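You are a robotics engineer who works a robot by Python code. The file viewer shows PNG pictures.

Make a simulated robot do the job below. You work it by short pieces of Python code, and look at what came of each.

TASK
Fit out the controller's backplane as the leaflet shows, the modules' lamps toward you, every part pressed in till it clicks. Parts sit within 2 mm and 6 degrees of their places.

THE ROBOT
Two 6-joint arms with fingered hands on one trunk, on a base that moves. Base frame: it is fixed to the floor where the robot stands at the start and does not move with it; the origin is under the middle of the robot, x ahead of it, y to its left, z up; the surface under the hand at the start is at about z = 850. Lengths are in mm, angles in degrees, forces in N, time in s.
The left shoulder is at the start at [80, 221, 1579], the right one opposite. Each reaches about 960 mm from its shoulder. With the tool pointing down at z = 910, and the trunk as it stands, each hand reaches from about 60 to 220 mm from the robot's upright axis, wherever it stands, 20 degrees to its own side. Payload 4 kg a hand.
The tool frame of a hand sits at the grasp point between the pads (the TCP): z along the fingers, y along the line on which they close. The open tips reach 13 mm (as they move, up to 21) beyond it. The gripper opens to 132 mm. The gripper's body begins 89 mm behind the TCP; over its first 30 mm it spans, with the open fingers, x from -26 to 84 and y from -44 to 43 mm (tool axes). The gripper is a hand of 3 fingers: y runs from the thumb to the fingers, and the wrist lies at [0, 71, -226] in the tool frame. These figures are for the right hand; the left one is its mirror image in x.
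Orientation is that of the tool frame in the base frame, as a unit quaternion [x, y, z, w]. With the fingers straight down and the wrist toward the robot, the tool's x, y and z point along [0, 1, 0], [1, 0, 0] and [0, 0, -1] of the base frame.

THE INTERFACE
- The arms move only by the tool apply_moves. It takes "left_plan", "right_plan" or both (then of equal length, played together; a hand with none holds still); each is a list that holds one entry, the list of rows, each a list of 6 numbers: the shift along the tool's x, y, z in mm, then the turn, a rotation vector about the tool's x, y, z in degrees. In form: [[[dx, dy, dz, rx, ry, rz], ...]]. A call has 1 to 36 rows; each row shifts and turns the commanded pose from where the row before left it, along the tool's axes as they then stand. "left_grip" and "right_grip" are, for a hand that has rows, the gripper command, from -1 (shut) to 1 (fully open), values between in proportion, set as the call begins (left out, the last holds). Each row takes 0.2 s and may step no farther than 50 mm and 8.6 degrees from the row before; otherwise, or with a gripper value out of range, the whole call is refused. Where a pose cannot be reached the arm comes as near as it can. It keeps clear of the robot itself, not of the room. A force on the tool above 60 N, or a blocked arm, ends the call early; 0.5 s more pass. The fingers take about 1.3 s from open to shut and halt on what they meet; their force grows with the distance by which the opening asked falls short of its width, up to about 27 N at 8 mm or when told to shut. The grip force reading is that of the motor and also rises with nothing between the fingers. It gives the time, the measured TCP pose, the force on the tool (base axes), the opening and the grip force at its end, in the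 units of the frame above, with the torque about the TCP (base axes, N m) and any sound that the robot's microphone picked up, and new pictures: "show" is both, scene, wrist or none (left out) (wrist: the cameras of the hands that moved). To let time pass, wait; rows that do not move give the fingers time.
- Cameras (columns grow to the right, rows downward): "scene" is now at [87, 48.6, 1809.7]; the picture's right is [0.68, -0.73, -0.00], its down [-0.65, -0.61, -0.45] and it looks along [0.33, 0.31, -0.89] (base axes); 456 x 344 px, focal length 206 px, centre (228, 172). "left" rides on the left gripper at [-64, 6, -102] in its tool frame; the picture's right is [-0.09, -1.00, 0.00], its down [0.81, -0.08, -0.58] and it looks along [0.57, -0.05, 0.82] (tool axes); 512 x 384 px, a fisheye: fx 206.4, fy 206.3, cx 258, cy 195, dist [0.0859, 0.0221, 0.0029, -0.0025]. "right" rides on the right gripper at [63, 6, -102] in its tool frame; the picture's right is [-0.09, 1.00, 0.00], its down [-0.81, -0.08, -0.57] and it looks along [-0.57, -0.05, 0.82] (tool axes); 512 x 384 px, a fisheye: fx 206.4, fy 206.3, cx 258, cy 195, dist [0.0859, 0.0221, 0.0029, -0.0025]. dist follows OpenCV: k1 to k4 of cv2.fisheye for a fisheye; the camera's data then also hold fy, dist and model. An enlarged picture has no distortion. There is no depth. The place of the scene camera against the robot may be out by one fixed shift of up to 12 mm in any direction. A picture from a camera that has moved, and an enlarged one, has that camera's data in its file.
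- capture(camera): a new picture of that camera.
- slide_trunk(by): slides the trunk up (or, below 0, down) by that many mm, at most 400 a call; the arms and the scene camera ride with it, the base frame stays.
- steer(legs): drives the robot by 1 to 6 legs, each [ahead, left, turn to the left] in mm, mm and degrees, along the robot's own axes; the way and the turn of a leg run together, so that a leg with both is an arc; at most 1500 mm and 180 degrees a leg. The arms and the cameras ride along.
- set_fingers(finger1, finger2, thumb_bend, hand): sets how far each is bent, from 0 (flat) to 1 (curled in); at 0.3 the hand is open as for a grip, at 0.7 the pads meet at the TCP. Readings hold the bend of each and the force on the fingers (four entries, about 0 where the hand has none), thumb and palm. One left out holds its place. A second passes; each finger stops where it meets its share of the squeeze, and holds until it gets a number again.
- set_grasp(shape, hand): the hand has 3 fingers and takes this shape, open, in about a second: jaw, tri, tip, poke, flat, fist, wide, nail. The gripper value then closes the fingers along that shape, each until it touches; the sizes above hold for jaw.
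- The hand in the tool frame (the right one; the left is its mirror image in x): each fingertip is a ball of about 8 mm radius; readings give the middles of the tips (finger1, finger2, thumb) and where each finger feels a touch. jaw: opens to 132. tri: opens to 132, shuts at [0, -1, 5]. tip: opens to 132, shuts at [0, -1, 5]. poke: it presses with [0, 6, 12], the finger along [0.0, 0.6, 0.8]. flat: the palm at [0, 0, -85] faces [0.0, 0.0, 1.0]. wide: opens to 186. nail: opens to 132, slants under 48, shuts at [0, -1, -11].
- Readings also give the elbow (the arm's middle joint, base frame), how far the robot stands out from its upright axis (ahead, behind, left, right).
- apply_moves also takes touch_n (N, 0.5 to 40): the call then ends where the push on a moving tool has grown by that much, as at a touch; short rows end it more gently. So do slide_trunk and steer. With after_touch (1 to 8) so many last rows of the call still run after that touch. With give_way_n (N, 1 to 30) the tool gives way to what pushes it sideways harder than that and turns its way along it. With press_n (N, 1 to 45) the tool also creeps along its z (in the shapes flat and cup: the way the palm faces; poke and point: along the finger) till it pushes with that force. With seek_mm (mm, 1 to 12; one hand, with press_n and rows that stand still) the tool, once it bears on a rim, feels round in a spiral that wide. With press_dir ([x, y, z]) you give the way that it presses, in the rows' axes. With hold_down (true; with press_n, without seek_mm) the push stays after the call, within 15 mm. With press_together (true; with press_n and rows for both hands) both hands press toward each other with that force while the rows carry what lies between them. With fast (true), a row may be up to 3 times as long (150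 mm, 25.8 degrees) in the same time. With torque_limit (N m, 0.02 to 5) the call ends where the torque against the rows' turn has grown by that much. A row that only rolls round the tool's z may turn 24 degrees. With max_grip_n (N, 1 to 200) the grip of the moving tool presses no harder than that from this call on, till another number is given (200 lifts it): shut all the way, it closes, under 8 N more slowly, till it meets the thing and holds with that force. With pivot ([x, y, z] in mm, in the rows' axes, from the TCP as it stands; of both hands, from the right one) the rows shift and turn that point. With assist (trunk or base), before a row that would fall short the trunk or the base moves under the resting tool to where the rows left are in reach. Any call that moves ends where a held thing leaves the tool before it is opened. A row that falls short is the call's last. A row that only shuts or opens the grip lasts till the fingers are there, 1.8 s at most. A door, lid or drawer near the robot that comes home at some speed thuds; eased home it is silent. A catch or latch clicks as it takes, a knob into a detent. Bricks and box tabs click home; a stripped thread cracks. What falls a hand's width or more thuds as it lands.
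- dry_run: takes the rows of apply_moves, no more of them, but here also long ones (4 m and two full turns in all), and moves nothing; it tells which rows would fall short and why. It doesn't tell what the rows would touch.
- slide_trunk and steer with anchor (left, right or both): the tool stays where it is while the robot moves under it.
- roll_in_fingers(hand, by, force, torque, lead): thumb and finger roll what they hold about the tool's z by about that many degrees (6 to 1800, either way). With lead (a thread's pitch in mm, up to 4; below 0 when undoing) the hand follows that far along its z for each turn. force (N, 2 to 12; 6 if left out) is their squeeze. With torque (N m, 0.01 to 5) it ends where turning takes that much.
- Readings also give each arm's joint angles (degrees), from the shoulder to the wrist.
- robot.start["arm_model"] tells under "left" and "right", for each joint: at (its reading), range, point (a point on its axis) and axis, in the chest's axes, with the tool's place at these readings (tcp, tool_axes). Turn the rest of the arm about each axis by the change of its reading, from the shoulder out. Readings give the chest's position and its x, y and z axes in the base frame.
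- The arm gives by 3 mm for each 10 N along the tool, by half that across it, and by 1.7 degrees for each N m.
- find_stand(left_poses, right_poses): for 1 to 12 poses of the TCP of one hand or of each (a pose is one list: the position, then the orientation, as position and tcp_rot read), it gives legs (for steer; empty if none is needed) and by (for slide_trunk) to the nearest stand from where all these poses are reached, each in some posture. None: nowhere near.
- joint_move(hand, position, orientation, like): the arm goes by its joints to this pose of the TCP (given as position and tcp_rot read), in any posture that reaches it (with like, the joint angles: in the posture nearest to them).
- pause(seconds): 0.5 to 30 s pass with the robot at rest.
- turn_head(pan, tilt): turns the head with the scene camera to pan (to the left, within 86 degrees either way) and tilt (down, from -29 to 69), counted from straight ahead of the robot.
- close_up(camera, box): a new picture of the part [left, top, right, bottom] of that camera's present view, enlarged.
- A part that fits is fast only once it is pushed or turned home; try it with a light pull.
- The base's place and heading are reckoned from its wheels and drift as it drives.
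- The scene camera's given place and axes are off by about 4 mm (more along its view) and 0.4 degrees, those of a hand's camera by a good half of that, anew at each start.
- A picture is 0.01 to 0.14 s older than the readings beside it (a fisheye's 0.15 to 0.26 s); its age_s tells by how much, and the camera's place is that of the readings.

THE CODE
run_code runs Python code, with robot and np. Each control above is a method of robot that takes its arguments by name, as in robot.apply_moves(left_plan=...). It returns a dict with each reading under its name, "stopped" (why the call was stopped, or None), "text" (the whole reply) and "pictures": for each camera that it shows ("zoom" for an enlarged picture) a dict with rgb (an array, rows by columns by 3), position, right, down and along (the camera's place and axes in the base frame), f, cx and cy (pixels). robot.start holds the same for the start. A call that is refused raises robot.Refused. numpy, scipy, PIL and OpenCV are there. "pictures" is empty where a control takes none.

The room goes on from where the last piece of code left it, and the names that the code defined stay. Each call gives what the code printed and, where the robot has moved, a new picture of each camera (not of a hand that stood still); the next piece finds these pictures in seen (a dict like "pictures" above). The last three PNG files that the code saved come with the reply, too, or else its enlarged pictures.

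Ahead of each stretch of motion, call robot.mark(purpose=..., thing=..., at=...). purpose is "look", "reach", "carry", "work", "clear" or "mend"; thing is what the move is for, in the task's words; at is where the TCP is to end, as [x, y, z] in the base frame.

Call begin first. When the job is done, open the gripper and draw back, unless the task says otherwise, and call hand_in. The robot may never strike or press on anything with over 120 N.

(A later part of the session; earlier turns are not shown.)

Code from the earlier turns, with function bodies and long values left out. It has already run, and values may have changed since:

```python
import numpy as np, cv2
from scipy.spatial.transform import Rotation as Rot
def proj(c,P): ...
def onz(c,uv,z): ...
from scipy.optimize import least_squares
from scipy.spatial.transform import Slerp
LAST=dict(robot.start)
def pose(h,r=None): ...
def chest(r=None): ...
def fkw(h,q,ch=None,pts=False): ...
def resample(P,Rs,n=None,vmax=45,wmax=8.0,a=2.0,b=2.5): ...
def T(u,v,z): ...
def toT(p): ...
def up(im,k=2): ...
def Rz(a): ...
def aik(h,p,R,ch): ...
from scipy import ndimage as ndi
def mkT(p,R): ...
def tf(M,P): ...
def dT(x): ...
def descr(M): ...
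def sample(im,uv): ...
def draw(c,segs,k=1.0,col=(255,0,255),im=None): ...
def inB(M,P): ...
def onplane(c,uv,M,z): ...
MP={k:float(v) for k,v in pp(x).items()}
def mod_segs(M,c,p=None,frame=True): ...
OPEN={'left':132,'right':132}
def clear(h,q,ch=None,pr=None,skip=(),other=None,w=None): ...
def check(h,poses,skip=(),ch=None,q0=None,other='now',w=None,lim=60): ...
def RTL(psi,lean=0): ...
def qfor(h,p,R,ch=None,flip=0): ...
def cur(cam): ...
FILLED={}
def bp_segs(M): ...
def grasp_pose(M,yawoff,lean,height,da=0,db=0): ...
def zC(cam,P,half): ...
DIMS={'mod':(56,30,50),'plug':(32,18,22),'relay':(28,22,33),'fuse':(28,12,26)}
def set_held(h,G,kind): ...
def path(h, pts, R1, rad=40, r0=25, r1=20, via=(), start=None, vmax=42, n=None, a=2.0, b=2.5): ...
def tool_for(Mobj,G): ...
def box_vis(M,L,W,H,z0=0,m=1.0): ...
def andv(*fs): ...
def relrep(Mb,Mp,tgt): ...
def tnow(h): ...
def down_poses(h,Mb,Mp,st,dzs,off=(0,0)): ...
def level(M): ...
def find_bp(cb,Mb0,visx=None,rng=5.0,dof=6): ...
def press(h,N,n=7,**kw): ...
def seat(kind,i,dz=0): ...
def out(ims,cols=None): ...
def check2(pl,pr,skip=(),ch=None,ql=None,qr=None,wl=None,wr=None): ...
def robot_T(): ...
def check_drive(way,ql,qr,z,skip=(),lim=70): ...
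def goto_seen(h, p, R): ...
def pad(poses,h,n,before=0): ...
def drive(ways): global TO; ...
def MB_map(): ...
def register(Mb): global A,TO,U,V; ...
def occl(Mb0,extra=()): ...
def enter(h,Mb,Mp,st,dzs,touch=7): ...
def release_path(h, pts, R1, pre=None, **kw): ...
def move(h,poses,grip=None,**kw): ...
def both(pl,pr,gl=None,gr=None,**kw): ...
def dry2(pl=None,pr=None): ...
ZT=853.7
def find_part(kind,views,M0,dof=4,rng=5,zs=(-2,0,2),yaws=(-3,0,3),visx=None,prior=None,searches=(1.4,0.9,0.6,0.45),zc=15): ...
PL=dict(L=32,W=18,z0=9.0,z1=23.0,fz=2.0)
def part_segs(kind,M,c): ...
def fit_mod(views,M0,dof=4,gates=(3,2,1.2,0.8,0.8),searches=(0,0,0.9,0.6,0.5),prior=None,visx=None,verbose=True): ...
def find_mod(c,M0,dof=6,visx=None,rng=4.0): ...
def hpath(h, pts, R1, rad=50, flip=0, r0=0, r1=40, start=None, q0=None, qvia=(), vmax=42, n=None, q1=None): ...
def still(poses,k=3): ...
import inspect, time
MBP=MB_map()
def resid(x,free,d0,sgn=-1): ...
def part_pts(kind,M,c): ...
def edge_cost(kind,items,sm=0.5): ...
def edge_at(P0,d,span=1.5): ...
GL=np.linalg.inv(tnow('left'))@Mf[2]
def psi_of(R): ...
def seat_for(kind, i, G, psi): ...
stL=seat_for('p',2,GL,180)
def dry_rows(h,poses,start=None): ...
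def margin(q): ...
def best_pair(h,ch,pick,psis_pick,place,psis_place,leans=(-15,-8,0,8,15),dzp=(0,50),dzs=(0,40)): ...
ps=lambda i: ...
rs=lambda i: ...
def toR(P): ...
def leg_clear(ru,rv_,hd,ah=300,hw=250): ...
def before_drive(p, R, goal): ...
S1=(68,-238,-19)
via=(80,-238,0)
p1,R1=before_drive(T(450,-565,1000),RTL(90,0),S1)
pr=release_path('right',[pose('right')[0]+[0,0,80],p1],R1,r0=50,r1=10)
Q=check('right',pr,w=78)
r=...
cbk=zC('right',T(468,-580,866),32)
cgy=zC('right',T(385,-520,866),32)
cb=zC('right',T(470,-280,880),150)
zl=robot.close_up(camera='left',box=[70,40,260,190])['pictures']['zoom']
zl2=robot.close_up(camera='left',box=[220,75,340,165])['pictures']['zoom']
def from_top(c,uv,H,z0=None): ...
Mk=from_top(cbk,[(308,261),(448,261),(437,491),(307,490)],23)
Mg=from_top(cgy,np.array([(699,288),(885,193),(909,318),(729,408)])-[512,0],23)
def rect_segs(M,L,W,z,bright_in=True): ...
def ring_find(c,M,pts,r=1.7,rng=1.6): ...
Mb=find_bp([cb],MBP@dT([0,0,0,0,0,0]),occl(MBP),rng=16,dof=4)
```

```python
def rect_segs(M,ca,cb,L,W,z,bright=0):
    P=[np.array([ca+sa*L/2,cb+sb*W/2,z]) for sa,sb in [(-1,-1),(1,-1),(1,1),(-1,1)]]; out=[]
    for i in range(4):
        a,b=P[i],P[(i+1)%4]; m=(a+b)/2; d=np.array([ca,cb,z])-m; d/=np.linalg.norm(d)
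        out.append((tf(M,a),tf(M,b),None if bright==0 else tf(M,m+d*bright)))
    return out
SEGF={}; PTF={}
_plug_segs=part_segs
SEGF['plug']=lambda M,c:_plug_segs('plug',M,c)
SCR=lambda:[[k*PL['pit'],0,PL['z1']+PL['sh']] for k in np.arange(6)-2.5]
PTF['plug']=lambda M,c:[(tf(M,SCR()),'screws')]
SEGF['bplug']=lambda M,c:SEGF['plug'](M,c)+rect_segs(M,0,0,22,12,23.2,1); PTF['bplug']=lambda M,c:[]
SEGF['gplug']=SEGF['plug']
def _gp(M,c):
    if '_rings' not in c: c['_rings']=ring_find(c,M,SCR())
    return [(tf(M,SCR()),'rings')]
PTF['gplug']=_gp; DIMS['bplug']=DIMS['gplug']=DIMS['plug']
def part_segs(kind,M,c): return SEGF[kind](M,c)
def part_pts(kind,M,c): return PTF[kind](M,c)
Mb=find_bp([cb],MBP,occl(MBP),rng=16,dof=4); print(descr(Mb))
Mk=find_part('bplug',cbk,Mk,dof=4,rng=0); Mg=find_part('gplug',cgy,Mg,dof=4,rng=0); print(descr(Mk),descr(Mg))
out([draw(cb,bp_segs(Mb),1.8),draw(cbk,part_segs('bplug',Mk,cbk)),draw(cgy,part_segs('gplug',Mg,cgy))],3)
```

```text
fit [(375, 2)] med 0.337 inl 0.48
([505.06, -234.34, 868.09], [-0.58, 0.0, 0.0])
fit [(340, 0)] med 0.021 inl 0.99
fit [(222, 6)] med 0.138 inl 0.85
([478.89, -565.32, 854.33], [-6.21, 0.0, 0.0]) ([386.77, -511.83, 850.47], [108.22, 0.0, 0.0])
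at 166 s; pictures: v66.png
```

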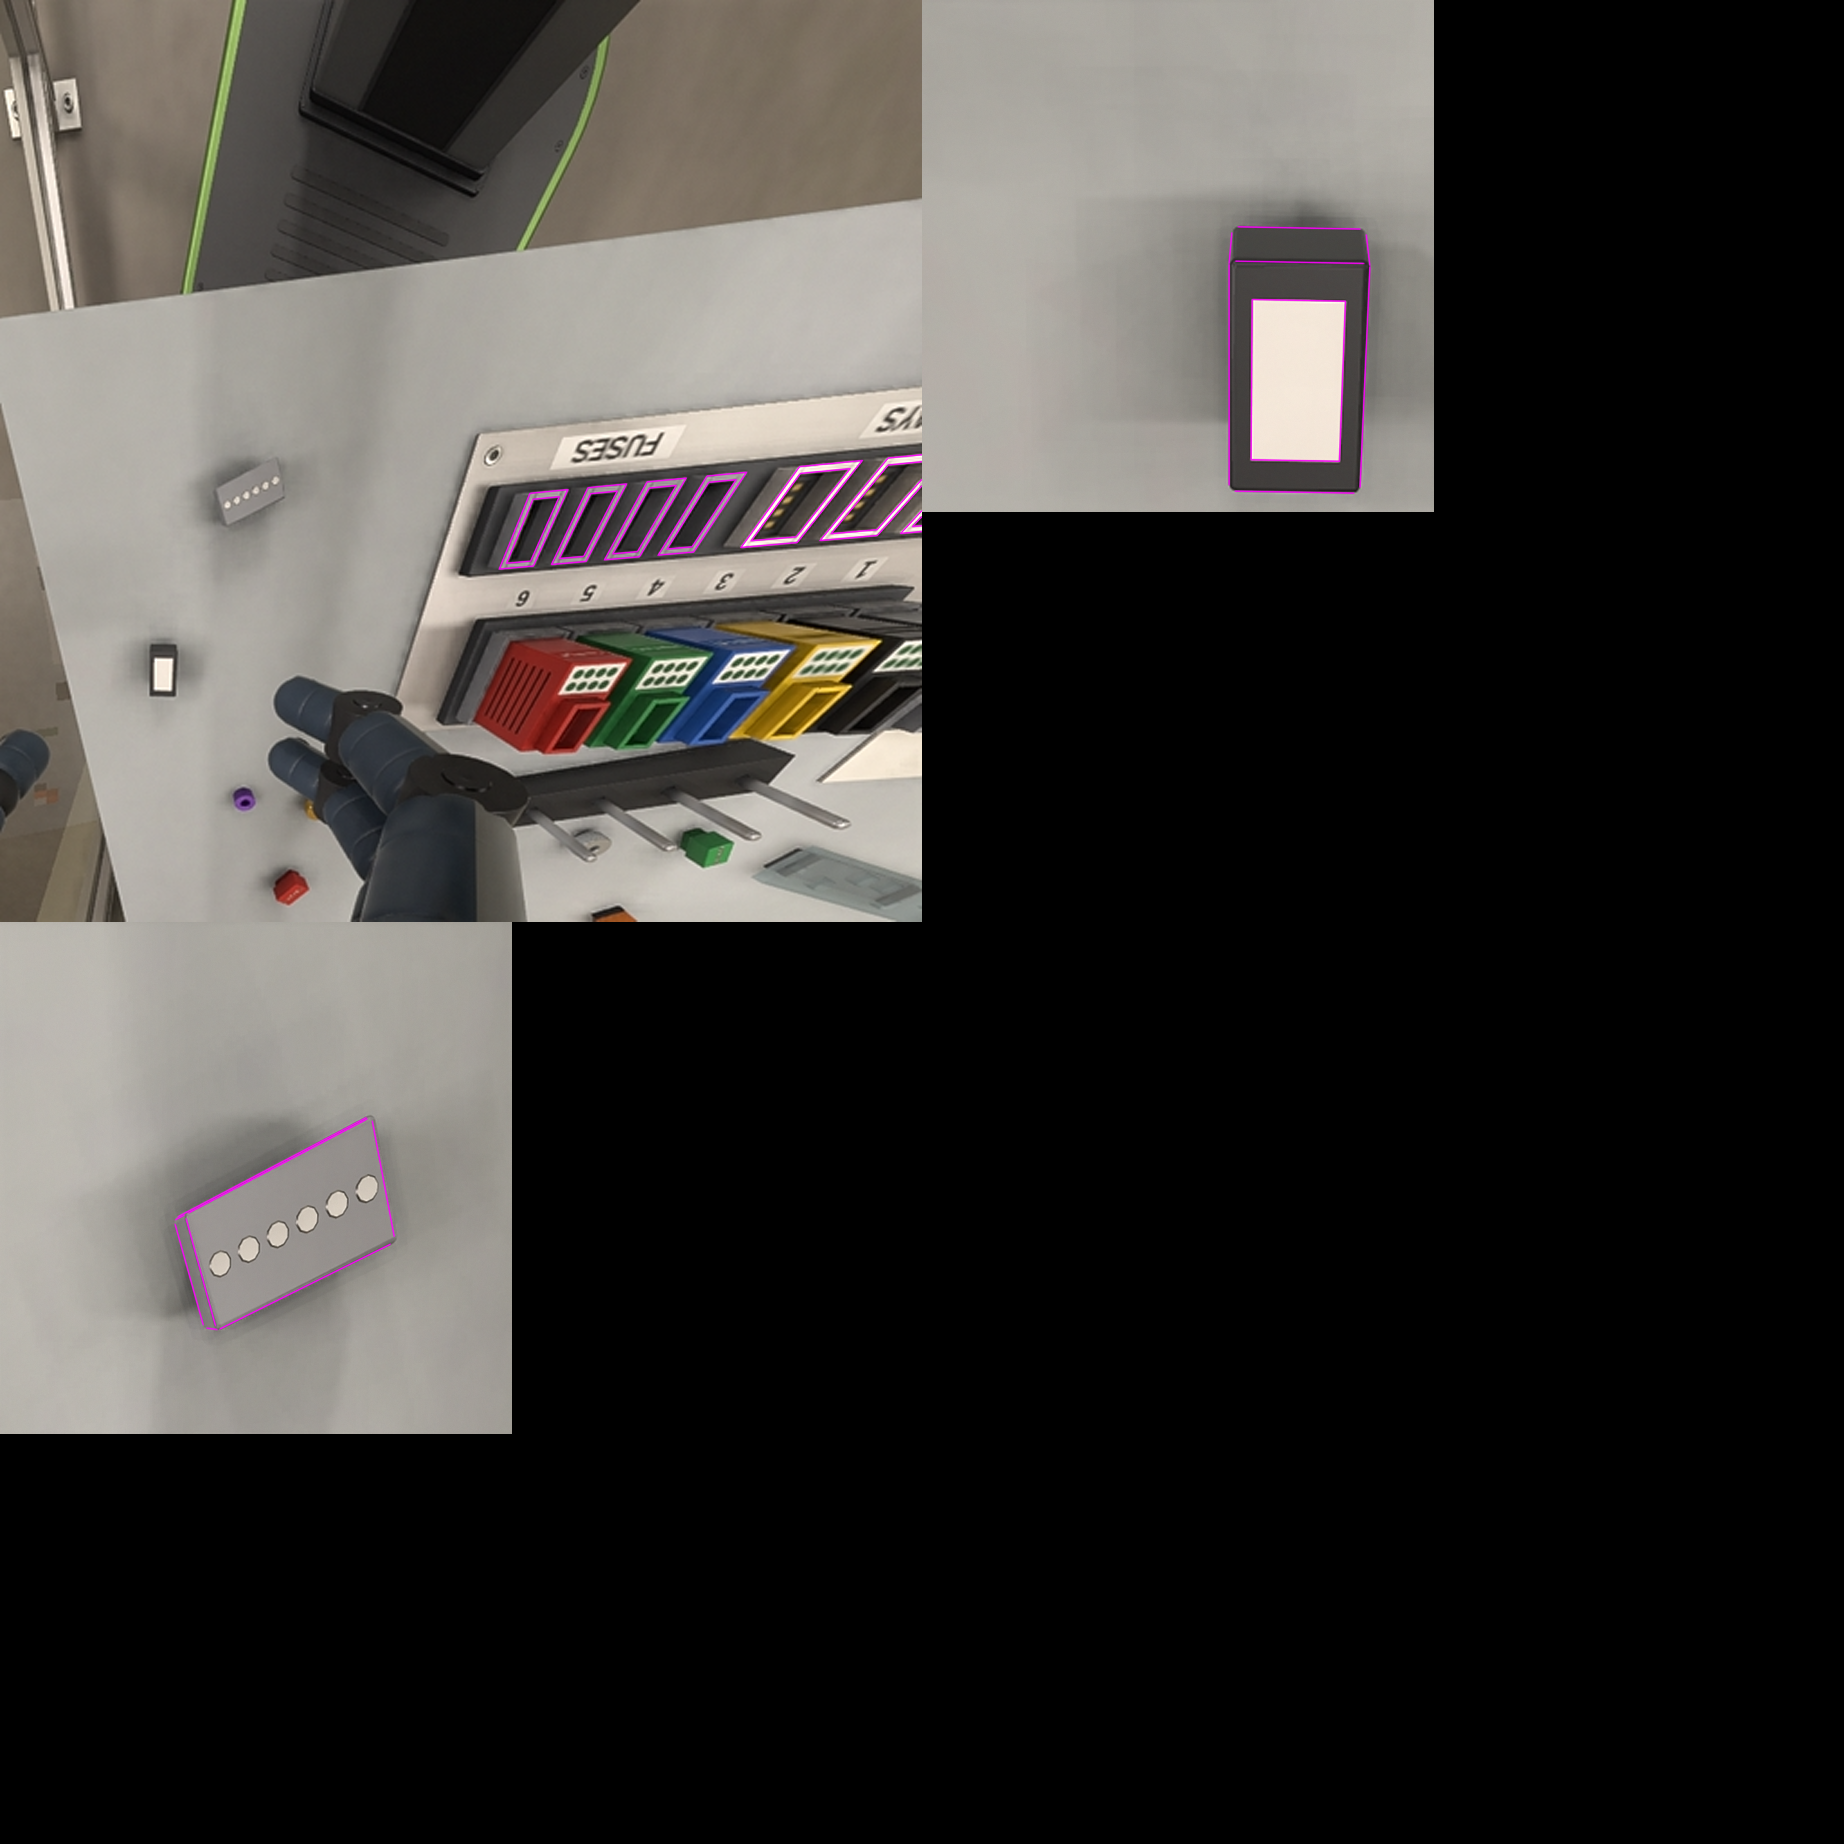

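```python
register(Mb); MBP=MB_map()
def grip_for(M,psi,lean,height,**kw):
    return min((grasp_pose(M,yo,lean,height,**kw) for yo in (0,90,180,270)),key=lambda g:abs((psi_of(g[1])-psi+180)%360-180))
pg,Rg=grip_for(Mk,90,0,18); print(toT(pg).round(1),psi_of(Rg))
pg1,Rg1=goto_seen('right',pg,Rg)
pr=path('right',[pg1+[0,0,70],pg1],Rg1,r0=0,r1=50,vmax=25)
pL,RL=tool_for(MBP@stL@dT([0,0,26,0,0,0]),GL)
print(toT(pose('left')[0]).round())
pl=still(hpath('left',[T(440,20,1100),pL+[0,0,55],pL],RL,rad=80,r1=30))
n=max(len(pl),len(pr)); print(len(pl),len(pr))
pl=pad(pl,'left',n); pr=pad(pr,'right',n,before=3)
check2(pl,pr,wr=40); dry2(pl,pr)
```

```text
registered: map was off by [ 4.1 -3.8] -0.08 robot [  66.8 -235.5  -18.8]
[ 475.3 -561.2  876.8] 83.86468320075116
[ 435.  262. 1169.]
18 7
left rows 18 bad [(3, 'lim', [51.0, -20.0, 0.0, 142.0, -23.0, -88.0, -139.0]), (4, 'lim', [44.0, -25.0, 0.0, 143.0, -23.0, -85.0, -138.0]), (5, 'lim', [34.0, -28.0, 0.0, 143.0, -25.0, -83.0, -135.0]), (6, 'lim', [24.0, -30.0, 0.0, 142.0, -26.0, -82.0, -131.0])] end q [-14.0, -15.0, 0.0, 109.0, -25.0, -65.0, -130.0] minmargin -9.3 {'leaf': (36, 8), 'pins': (46, 14), 'm1': (30, 14), 'mf1': (28, 14), 'm3': (30, 14), 'mf3': (26, 14), 'm2': (24, 14), 'mf2': (16, 14), 'm4': (53, 14), 'mf4': (53, 14)}
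right rows 18 bad [] end q [-16.0, 7.0, 0.0, 72.0, -40.0, -83.0, -81.0] minmargin 18.4 {'table': (9, 9)}
["left hand would fall short: row 6, 7, 8 (row 6: the arm would meet the robot's body; short by 35.0 mm and 6.0 degrees; another posture of the arm reaches the last pose; with assist the robot looks for a place from which the rows are in reach)"]
at 166 s; pictures: scene
```

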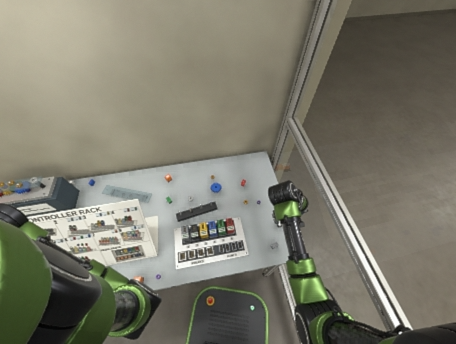

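```python
from scipy.optimize import minimize
from scipy.interpolate import CubicSpline
IX=[0,1,3,4,5,6]
def opath(h,end,start=None,lift=50,drop=50,flip=0,q0=None,q1=None,other=None,w=None,want=32,K=2,init=None,vmax=44,ch=None,skip=(),dl=None,dd=None,n=None,wm=8,verbose=True):
    # straight lift, a joint-space spline with optimised via points, straight drop; corners rounded
    ch=ch or chest(); p0,R0=start or pose(h); p1,R1=end
    pa=p0+(np.array([0,0,1.]) if dl is None else dl)*lift; pb=p1+(np.array([0,0,1.]) if dd is None else dd)*drop
    qn=np.array(LAST[h+'_joint angles'] if q0 is None else q0,float)
    qa=min(aik(h,pa,R0,ch)[0],key=lambda a:np.abs(a-qn).sum()); qb=qfor(h,pb,R1,ch,flip) if q1 is None else min(aik(h,pb,R1,ch)[0],key=lambda a:np.abs(a-q1).sum())
    t=np.linspace(0,1,K+2); base=qa+(qb-qa)*t[:,None]; S=np.linspace(0,1,17)
    ca,cb_=clear(h,qa,ch,None,skip,other,w),clear(h,qb,ch,None,skip,other,w)
    def curve(x,S):
        Qk=base.copy(); Qk[1:-1,IX]+=x.reshape(K,6); return CubicSpline(t,Qk,bc_type='natural')(S)
    def res(x):
        Q=curve(x,S); P=np.array([fkw(h,q,ch)[0] for q in Q]); r=[np.diff(P,axis=0).ravel()/12,np.diff(Q[:,IX],axis=0).ravel()/4.5]; pen=[]
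        for s,q in zip(S[1:-1],Q[1:-1]):
            c=clear(h,q,ch,None,skip,other,w)
            pen+=[max(0,min(want,ca[k]+s*150,cb_[k]+(1-s)*150)-v)*1.2 for k,v in c.items()]+[max(0,wm-margin(q))*2.5,max(0,18-abs(q[5]))*1.0,max(0,22-q[3])]
        return np.concatenate(r+[pen])
    best=None
    for x0 in (init or [np.zeros(6)]):
        s=least_squares(lambda y:res(y-100),100+np.tile(np.array(x0,float),K) if np.size(x0)==6 else 100+np.ravel(x0),diff_step=3e-3,max_nfev=25)
        if best is None or s.cost<best.cost: best=s
    Q=curve(best.x-100,np.linspace(0,1,160)); F=[fkw(h,q,ch) for q in Q]; k=np.linspace(0,1,160)
    e0=Rot.from_matrix(R0@F[0][1].T).as_rotvec(); e1=Rot.from_matrix(R1@F[-1][1].T).as_rotvec()
    P=[f_[0]+(pa-F[0][0])*(1-kk)+(pb-F[-1][0])*kk for f_,kk in zip(F,k)]; Rs=[Rot.from_rotvec(e0*(1-kk)+e1*kk).as_matrix()@f_[1] for f_,kk in zip(F,k)]
    if lift: P=[p0]+P; Rs=[R0]+Rs
    if drop: P=P+[p1]; Rs=Rs+[R1]
    P=np.array(P); Rr=Rot.from_matrix(Rs); s=np.r_[0,np.cumsum(np.maximum(np.linalg.norm(np.diff(P,axis=0),axis=1),np.degrees((Rr[:-1].inv()*Rr[1:]).magnitude())*5)+1e-6)]
    ss=np.linspace(0,s[-1],300); Pd=np.stack([np.interp(ss,s,P[:,i]) for i in range(3)],1); qd=Slerp(s,Rr)(ss).as_quat()
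    for i in range(1,300):
        if qd[i]@qd[i-1]<0: qd[i]*=-1
    sg=11/(ss[1]-ss[0]); m=int(4*sg)+1
    sm=lambda X:ndi.gaussian_filter1d(np.vstack([2*X[0]-X[m:0:-1],X,2*X[-1]-X[-2:-m-2:-1]]),sg,axis=0)[m:-m]
    if verbose: print('opath cost',round(best.cost),'via',(best.x-100).round().tolist())
    return resample(sm(Pd),Rot.from_quat(sm(qd)).as_matrix(),vmax=vmax,n=n,wmax=8.3)
t0=time.time()
pl=still(opath('left',(pL,RL),lift=0,drop=45,init=[np.zeros(6),[0,25,-10,0,0,0]])); print(time.time()-t0)
n=len(pl); pr=pad(path('right',[pg1+[0,0,70],pg1],Rg1,r0=0,r1=50,vmax=25),'right',n,before=3)
check2(pl,pr,wr=40); dry2(pl,pr)
print([(toT(p).round().tolist(),round(float(np.degrees(np.arccos(-R[2,2]))))) for p,R in pl[::2]])
```

```text
opath cost 125 via [-41.0, -5.0, -9.0, -52.0, -17.0, -21.0, -40.0, -2.0, -9.0, -41.0, -15.0, -22.0]
33.756073236465454
left rows 28 bad [] end q [-14.0, -15.0, 0.0, 109.0, -25.0, -65.0, -130.0] minmargin 9.0 {'leaf': (33, 11), 'pins': (46, 24), 'm1': (30, 24), 'mf1': (28, 24), 'm3': (30, 24), 'mf3': (26, 24), 'm2': (24, 24), 'mf2': (16, 24), 'm4': (53, 24), 'mf4': (53, 24)}
right rows 28 bad [] end q [-16.0, 7.0, 0.0, 72.0, -40.0, -83.0, -81.0] minmargin 18.4 {'table': (9, 9)}
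['every row is in reach']
[([438.0, 252.0, 1164.0], 6), ([447.0, 208.0, 1145.0], 8), ([449.0, 165.0, 1136.0], 21), ([449.0, 125.0, 1137.0], 34), ([451.0, 85.0, 1145.0], 46), ([456.0, 41.0, 1151.0], 56), ([468.0, -9.0, 1143.0], 60), ([483.0, -61.0, 1111.0], 56), ([494.0, -106.0, 1064.0], 43), ([501.0, -144.0, 1028.0], 27), ([507.0, -178.0, 1009.0], 11), ([516.0, -211.0, 1000.0], 5), ([516.0, -212.0, 963.0], 5), ([516.0, -212.0, 963.0], 5)]
at 166 s; pictures: scene
```

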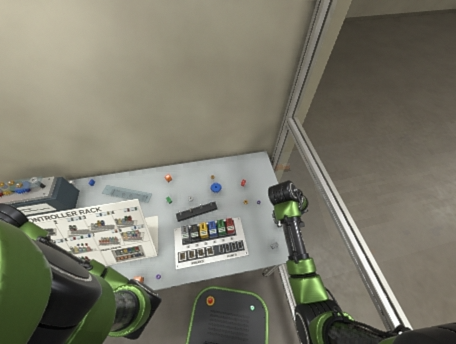

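```python
for vias in ([T(490,190,1225),T(545,-10,1225)],[T(480,150,1200),T(525,-40,1200)],[T(470,130,1170),T(510,-50,1170)]):
    pl=still(hpath('left',vias+[pL+[0,0,60],pL],RL,rad=90,r1=30,vmax=46))
    check('left',pl,other=None); print(dry_rows('left',pl))
```

```text
left rows 19 bad [] end q [-14.0, -15.0, 0.0, 109.0, -25.0, -65.0, -130.0] minmargin 2.9 {'leaf': (20, 7), 'pins': (46, 15), 'm1': (30, 15), 'mf1': (28, 15), 'm3': (30, 15), 'mf3': (26, 15), 'm2': (24, 15), 'mf2': (16, 15), 'm4': (53, 15), 'mf4': (53, 15)}
([], '')
left rows 19 bad [] end q [-14.0, -15.0, 0.0, 109.0, -25.0, -65.0, -130.0] minmargin 1.2 {'leaf': (26, 7), 'pins': (46, 15), 'm1': (30, 15), 'mf1': (28, 15), 'm3': (30, 15), 'mf3': (26, 15), 'm2': (24, 15), 'mf2': (16, 15), 'm4': (53, 15), 'mf4': (53, 15)}
([], '')
left rows 18 bad [] end q [-14.0, -15.0, 0.0, 109.0, -25.0, -65.0, -130.0] minmargin 1.8 {'leaf': (27, 7), 'pins': (46, 14), 'm1': (30, 14), 'mf1': (28, 14), 'm3': (30, 14), 'mf3': (26, 14), 'm2': (24, 14), 'mf2': (16, 14), 'm4': (53, 14), 'mf4': (53, 14)}
([], '')
at 166 s; pictures: scene
```

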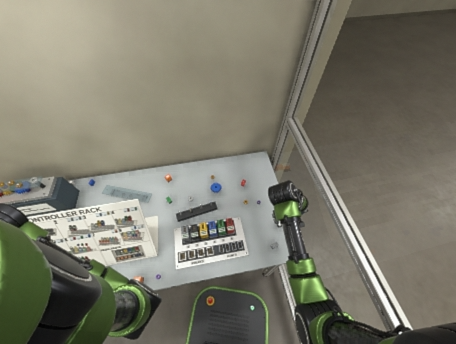

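```python
n=len(pl); pr=pad(path('right',[pg1+[0,0,70],pg1],Rg1,r0=0,r1=50,vmax=22),'right',n,before=5)
print(len(pr),n)
robot.mark(purpose='carry',thing='yellow plug (right hand reaches for the black plug)',at=pL.tolist())
r=both(pl,pr,gr=38)
cur('left'); cur('right')
ck=zC('right',tf(Mk,[0,0,14]),34); Mk2=find_part('bplug',ck,Mk,dof=4,rng=4); print(descr(Mk2))
print('tips in plug frame',inB(np.linalg.inv(tnow('right'))@Mk2,np.array(LAST['right_fingertips'],float)).round(1).tolist())
cm=zC('left',tf(MBP,[0,20,60]),55)
out([draw(ck,part_segs('bplug',Mk2,ck),1.4),up(cm['rgb'],1.9)])
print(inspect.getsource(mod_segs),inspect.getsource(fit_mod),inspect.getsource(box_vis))
```

```text
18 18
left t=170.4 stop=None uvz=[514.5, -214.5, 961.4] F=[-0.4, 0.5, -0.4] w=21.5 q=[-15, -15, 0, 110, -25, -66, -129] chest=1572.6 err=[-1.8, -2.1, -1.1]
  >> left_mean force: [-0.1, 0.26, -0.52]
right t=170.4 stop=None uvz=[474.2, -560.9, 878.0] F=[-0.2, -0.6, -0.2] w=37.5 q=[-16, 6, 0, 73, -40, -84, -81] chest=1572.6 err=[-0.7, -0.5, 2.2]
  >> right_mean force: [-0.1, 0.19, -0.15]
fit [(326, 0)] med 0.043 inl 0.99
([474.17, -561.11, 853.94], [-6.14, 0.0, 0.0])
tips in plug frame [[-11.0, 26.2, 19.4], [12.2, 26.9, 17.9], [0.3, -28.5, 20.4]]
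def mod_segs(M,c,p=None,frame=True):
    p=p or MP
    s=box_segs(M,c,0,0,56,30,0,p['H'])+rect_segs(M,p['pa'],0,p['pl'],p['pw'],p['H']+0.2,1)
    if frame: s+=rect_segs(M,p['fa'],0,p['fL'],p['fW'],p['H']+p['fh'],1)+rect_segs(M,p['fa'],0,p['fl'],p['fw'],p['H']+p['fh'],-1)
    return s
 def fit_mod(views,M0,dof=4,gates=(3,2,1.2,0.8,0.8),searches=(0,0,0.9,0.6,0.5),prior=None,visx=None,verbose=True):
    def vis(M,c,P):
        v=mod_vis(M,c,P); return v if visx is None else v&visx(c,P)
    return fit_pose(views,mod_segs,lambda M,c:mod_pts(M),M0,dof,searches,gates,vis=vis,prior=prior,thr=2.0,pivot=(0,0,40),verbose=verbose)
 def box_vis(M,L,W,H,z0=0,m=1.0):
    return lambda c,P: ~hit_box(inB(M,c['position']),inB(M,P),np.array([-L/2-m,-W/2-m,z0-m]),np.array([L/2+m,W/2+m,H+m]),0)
at 170 s; pictures: scene, right, left, v67.png
```

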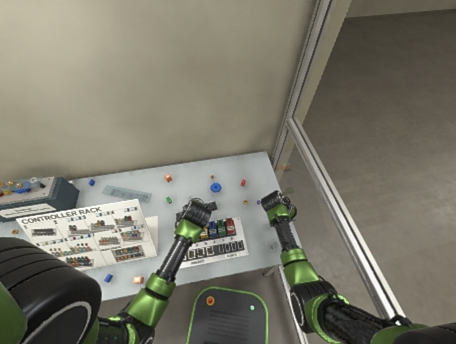

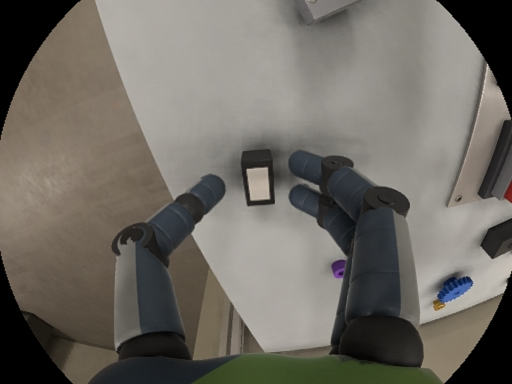

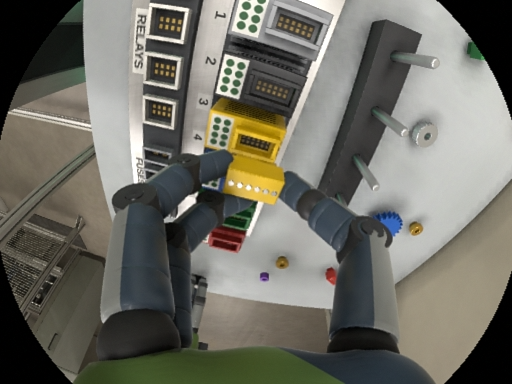

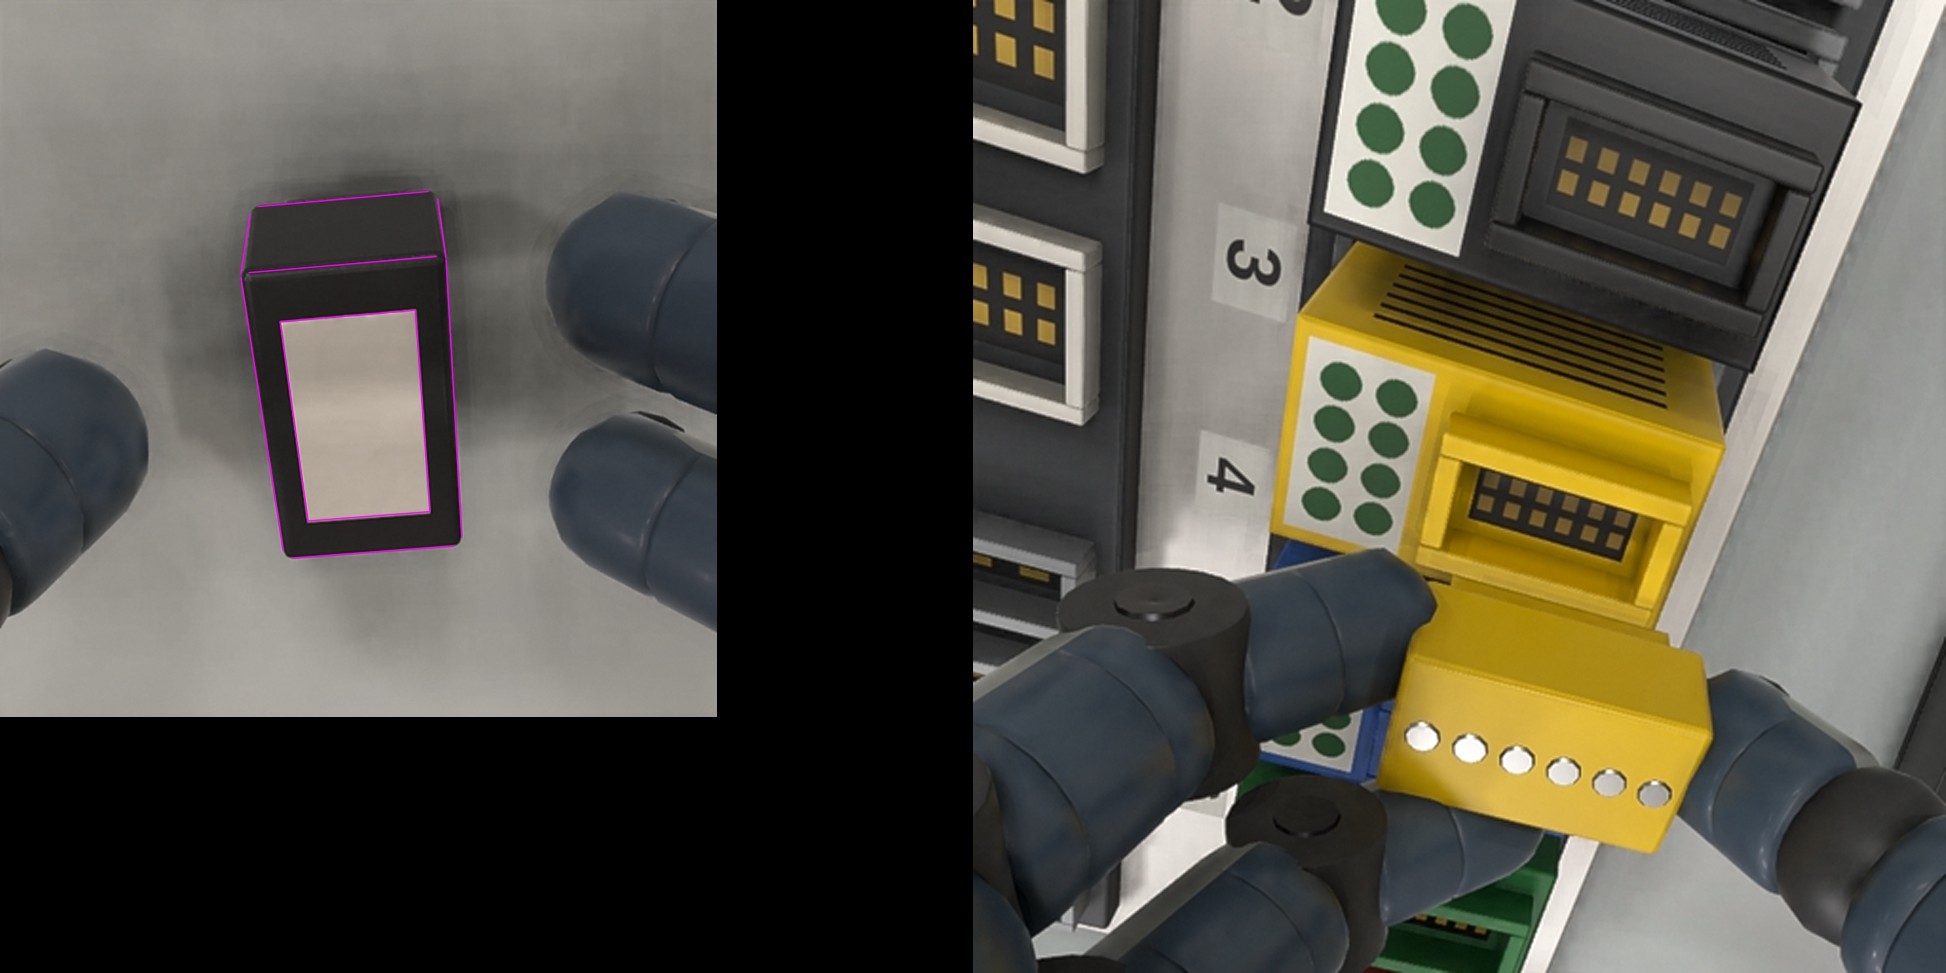

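```python
GG={'left':GL,'right':None}
def meas_plug(h,kind,i,st,Mb0=None,half=46,refit=True,rng=4.0,extra=()):
    Mb0=MBP if Mb0 is None else Mb0; cur(h); M0=tnow(h)@GG[h]; Ms0=Mb0@seat('m',i)
    cp=zC(h,tf(M0,[0,0,14]),26); cm=zC(h,(tf(Ms0,[0,0,52])*2+tf(M0,[0,0,14]))/3,half)
    Mp=find_part(kind,cp,M0,dof=6,rng=0,searches=(0.9,0.6,0.45),prior=(.3,.3,.3,.3,.3,.3)) if refit else M0
    vx=andv(box_vis(Mp,32,18,23,z0=8,m=1.5),box_vis(Mp,26,12,8,m=1.5),*[box_vis(Mb0@F,*DIMS[k],m=1.5) for (kk,j),(F,k) in FILLED.items() if kk=='p'],*extra)
    Mm=find_mod(cm,level(Ms0),dof=4,visx=vx,rng=rng); Mb=Mm@np.linalg.inv(seat('m',i))
    Gn=np.linalg.inv(tnow(h))@Mp; print('slip in hand',(tf(Gn,[0,0,12])-tf(GG[h],[0,0,12])).round(2),round(float(np.degrees(Rot.from_matrix(Gn[:3,:3]@GG[h][:3,:3].T).magnitude())),2),'bp',descr(Mb)); GG[h]=Gn
    E=relrep(Mb,Mp,st); out([draw(cm,mod_segs(Mm,cm)+part_segs(kind,Mp,cm),1.7),draw(cp,part_segs(kind,Mp,cp),1.7)])
    return Mb,Mp
Mb,Mp=meas_plug('left','plug',2,stL); print(MP)
```

```text
fit [(388, 6)] med 0.067 inl 0.98
fit [(388, 14)] med 0.043 inl 0.93
slip in hand [ 0.3 -0.8  0.3] 2.07 bp ([498.79, -228.11, 864.42], [-0.46, 0.0, 0.0])
part vs seat: da,db,dz [2.09, -4.38, 26.54] roll,pitch,yaw [1.86, 1.3, -0.19]
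{'H': 49.04647205231443, 'pa': -17.988431360451663, 'pl': 16.432976053855636, 'pw': 26.040324804529714, 'da': 3.5825055390508678, 'db': 5.714574996620385, 'fa': 8.92649879525555, 'fL': 32.25650406088356, 'fW': 18.25772042208026, 'fl': 26.721087123923954, 'fw': 12.83326527314097, 'fh': 7.849278856123542, 'gp': 3.649354916816247, 'gb': 1.6920379827138816}
at 170 s; pictures: v68.png
```

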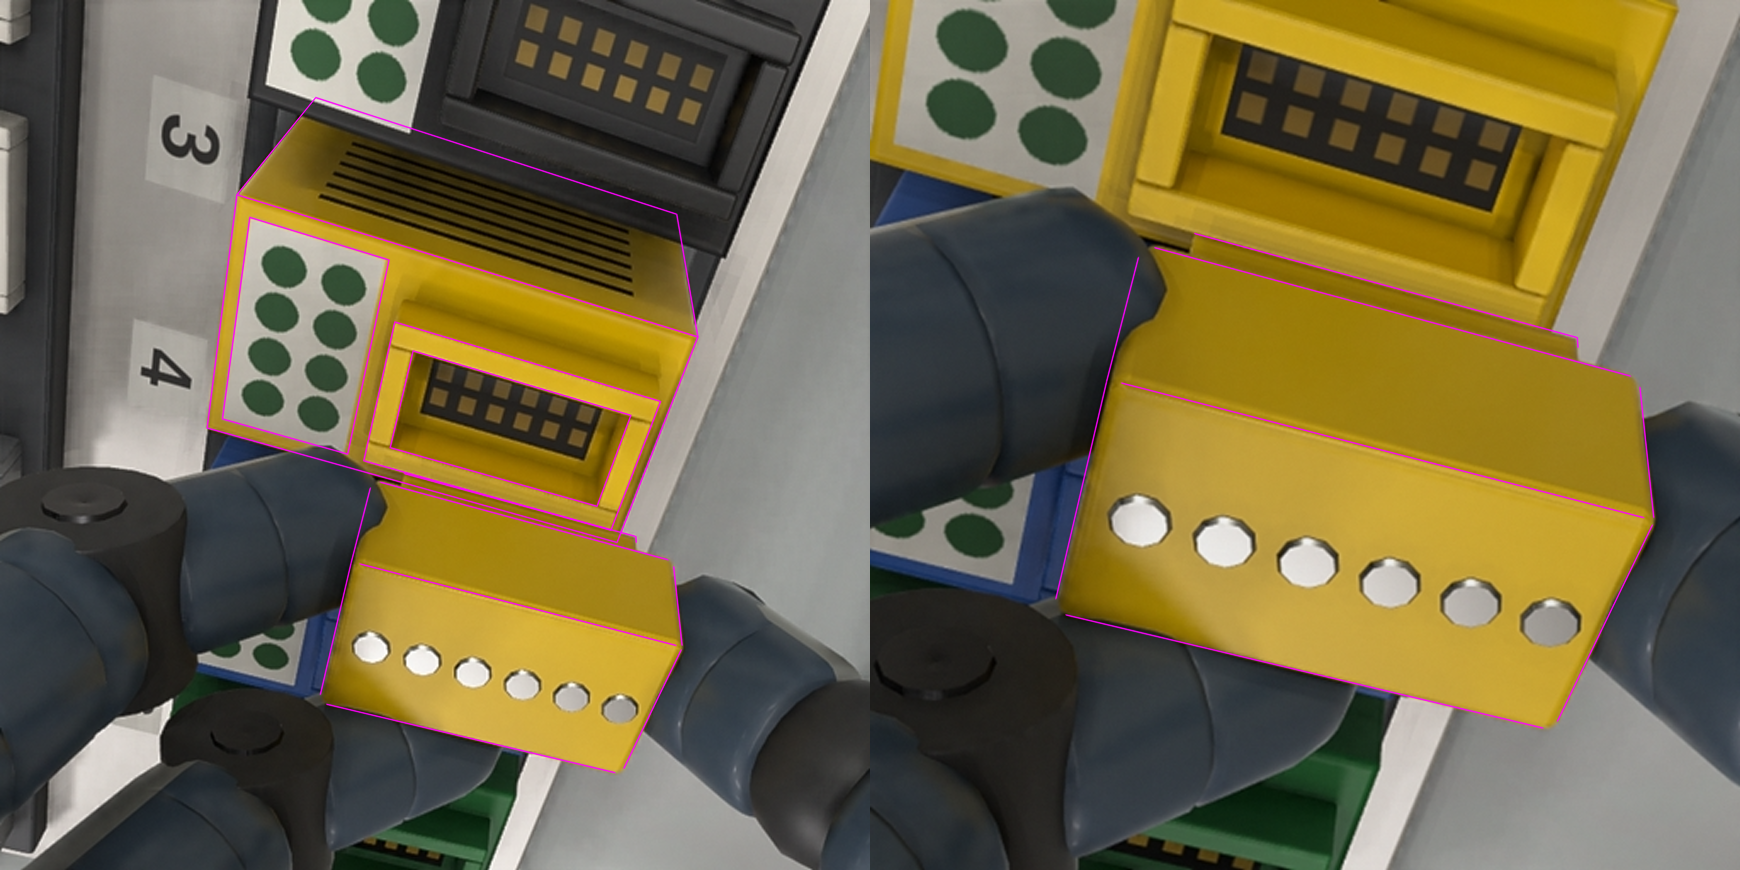

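```python
pl=still(down_poses('left',Mb,Mp,stL,[20,14,11,10]))
pg,Rg=grip_for(Mk2,90,0,18.3); pg1,Rg1=goto_seen('right',pg,Rg); print((pg1-pose('right')[0]).round(1))
pr=pad([(pg1,Rg1)],'right',len(pl))
robot.mark(purpose='carry',thing='yellow plug (right hand grips the black plug)',at=pl[-1][0].tolist())
r=both(pl,pr,gr=0); OPEN['right']=r['right_grip_width']; print(r['right_finger forces'],r['right_fingertips'])
Mb,Mp=meas_plug('left','plug',2,stL,Mb)
cur('right'); ck=zC('right',tf(Mk2,[0,0,14]),26); Mk3=find_part('bplug',ck,Mk2,dof=6,rng=3); print(descr(Mk3))
GG['right']=np.linalg.inv(tnow('right'))@Mk3; set_held('right',GG['right'],'plug')
print('tips in plug frame',inB(GG['right'],np.array(LAST['right_fingertips'],float)).round(1).tolist())
out([draw(ck,part_segs('bplug',Mk3,ck),1.4)])
```

```text
[-1.2  0.7 -1.1]
left t=172.3 stop=None uvz=[512.5, -208.5, 946.5] F=[-0.2, 0.2, 0.0] w=21.8 q=[-14, -17, 0, 108, -25, -60, -128] chest=1572.6 err=[0.5, 1.0, 1.5]
  >> left_mean force: [0.39, 0.05, -0.12]
right t=172.3 stop=None uvz=[473.7, -560.1, 875.9] F=[0.4, 0.1, 0.1] w=14.3 q=[-16, 6, 0, 73, -40, -84, -81] chest=1572.6 err=[-0.1, -0.5, -1.0]
  >> right_mean force: [0.13, 0.39, 0.01]
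[13.7, 12.0, 0.1, 0.0, 25.7, 0.0] [[12.4, 13.7, 6.1], [-12.7, 14.3, 6.1], [0.9, -14.2, 3.1]]
fit [(395, 6)] med 0.054 inl 0.99
fit [(251, 3)] med 0.076 inl 0.94
slip in hand [ 0.1  0.  -0.1] 0.87 bp ([498.05, -227.65, 865.51], [-0.37, 0.0, 0.0])
part vs seat: da,db,dz [0.92, 0.81, 11.1] roll,pitch,yaw [-1.04, 0.15, -0.11]
fit [(392, 0)] med 0.029 inl 0.96
([472.75, -560.55, 855.72], [-3.47, -0.39, -4.77])
tips in plug frame [[-11.7, 14.3, 16.3], [13.4, 13.8, 16.2], [-1.5, -14.2, 16.9]]
at 172 s; pictures: scene, right, left, v69.png, v70.png
```

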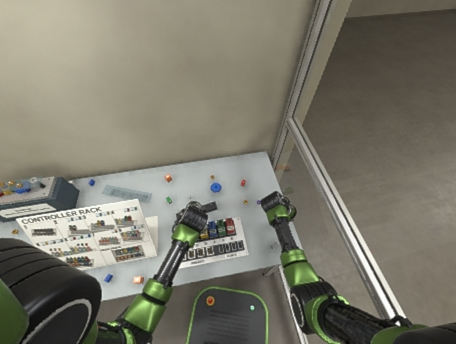

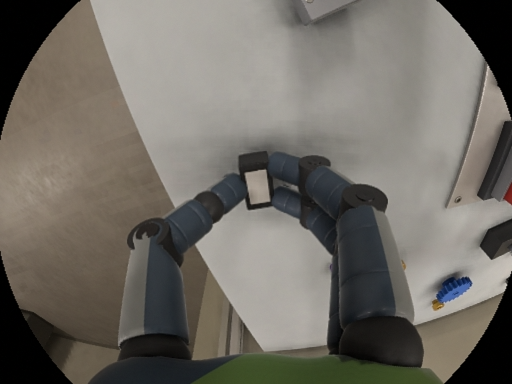

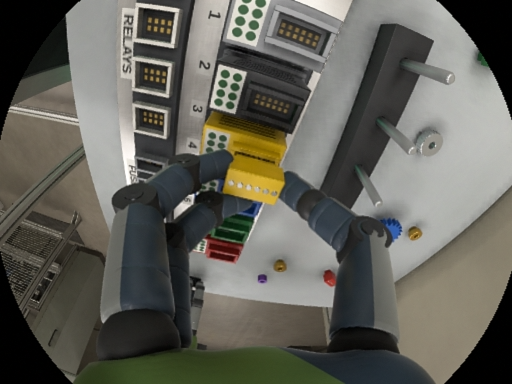

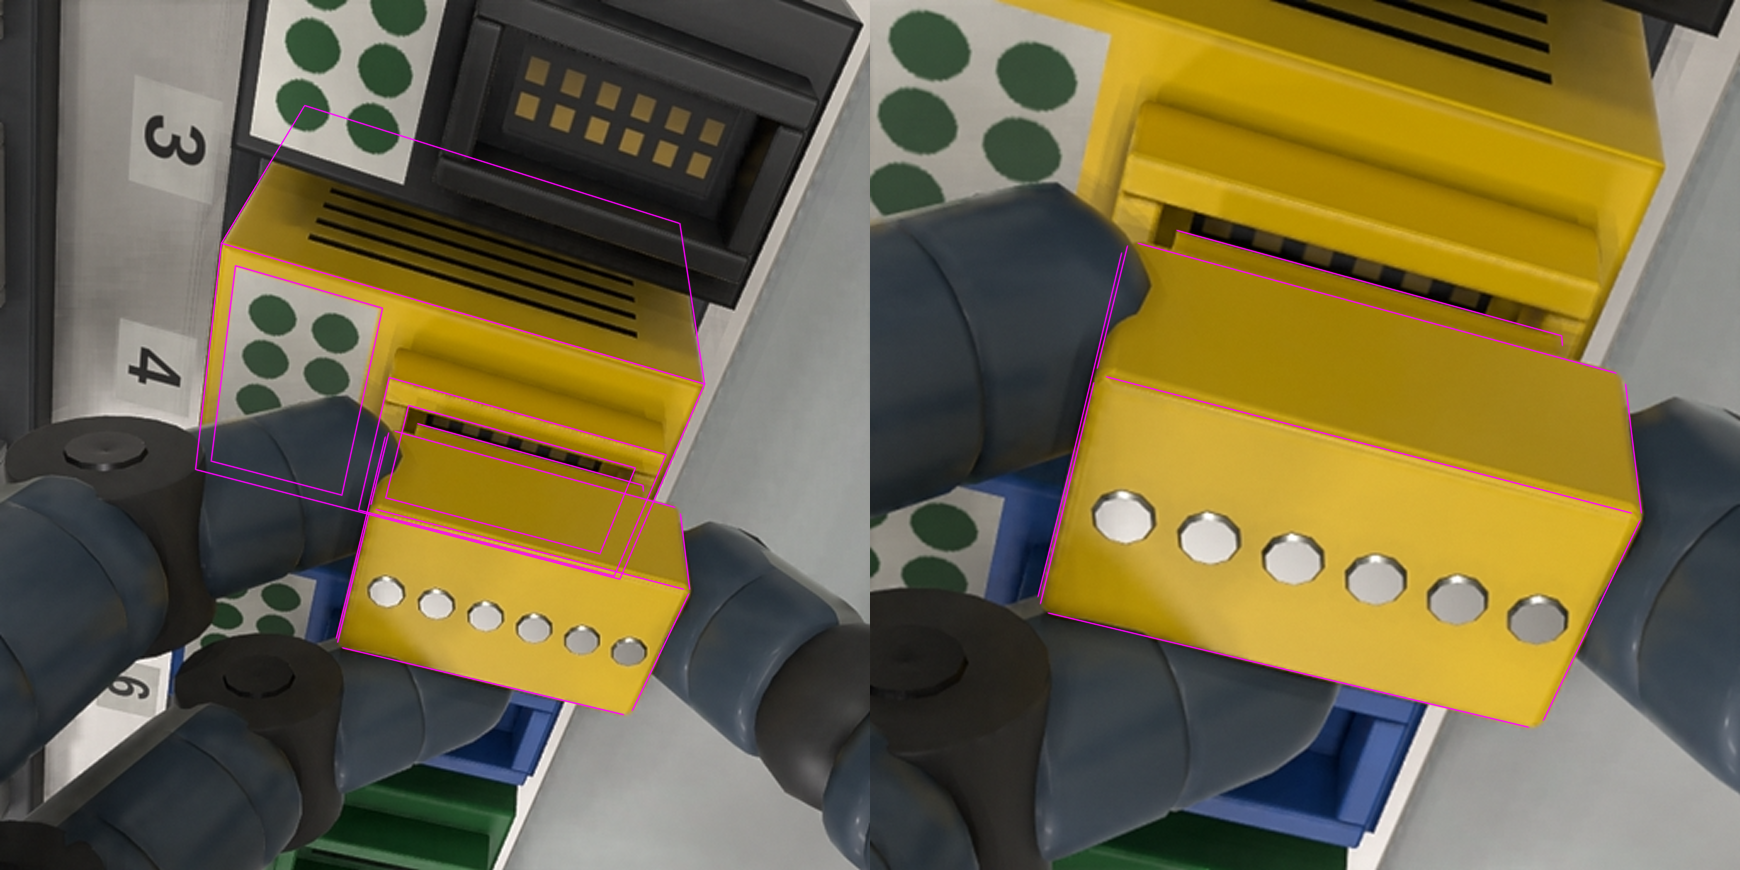

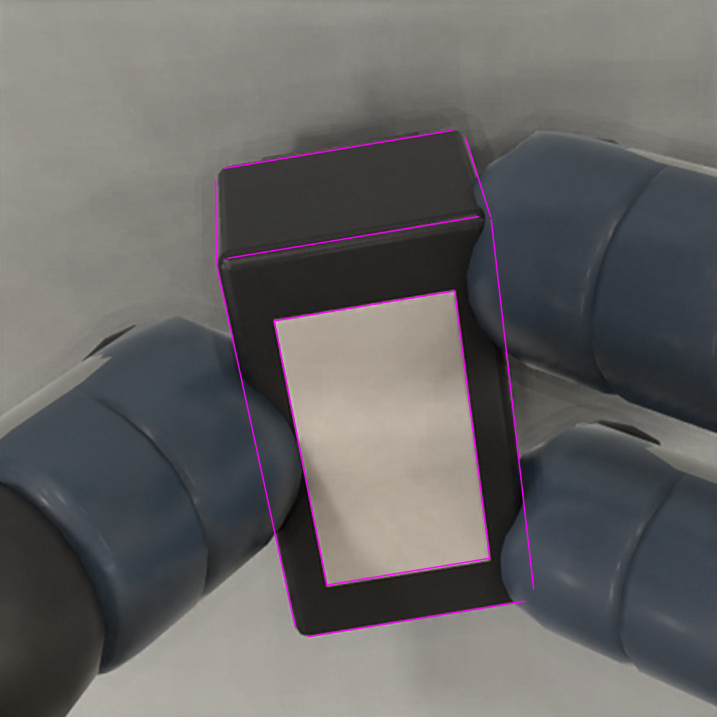

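```python
robot.mark(purpose='work',thing='yellow plug',at=(pose('left')[0]-[0,0,11]).tolist())
r,est=enter('left',Mb,Mp,stL,[10,8,6,4.5],touch=6)
if est<6.5:
    r=press('left',22,n=8)
Mb2,Mp2=meas_plug('left','plug',2,stL,Mb)
print(LAST['left_finger forces'],LAST['left_fingertips'])
```

```text
left t=173.4 stop=None uvz=[511.4, -209.4, 939.3] F=[-1.4, 0.6, 3.7] w=22.2 q=[-15, -17, 0, 107, -27, -60, -126] chest=1572.6 err=[-0.1, 0.2, -0.6]
est dz 3.9
left t=175.2 stop=None uvz=[514.9, -209.5, 931.1] F=[-0.4, 3.6, 18.5] w=25.1 q=[-14, -16, 0, 105, -27, -59, -126] chest=1572.2
  >> left_mean force: [-1.92, 1.62, 13.45]
  >> heard: snap
fit [(187, 0)] med 0.017 inl 0.96
fit [(213, 1)] med 0.03 inl 0.97
slip in hand [1.2 0.6 0.9] 0.3 bp ([498.99, -227.38, 863.78], [-0.35, 0.0, 0.0])
part vs seat: da,db,dz [2.0, -1.74, -2.72] roll,pitch,yaw [0.12, 0.05, -0.17]
[20.3, 6.4, 0.0, 0.1, 25.6, 0.0] [[-12.0, 26.0, 4.6], [12.2, 6.8, 1.4], [-0.2, -14.6, 1.6]]
at 175 s; pictures: scene, left, v71.png
```

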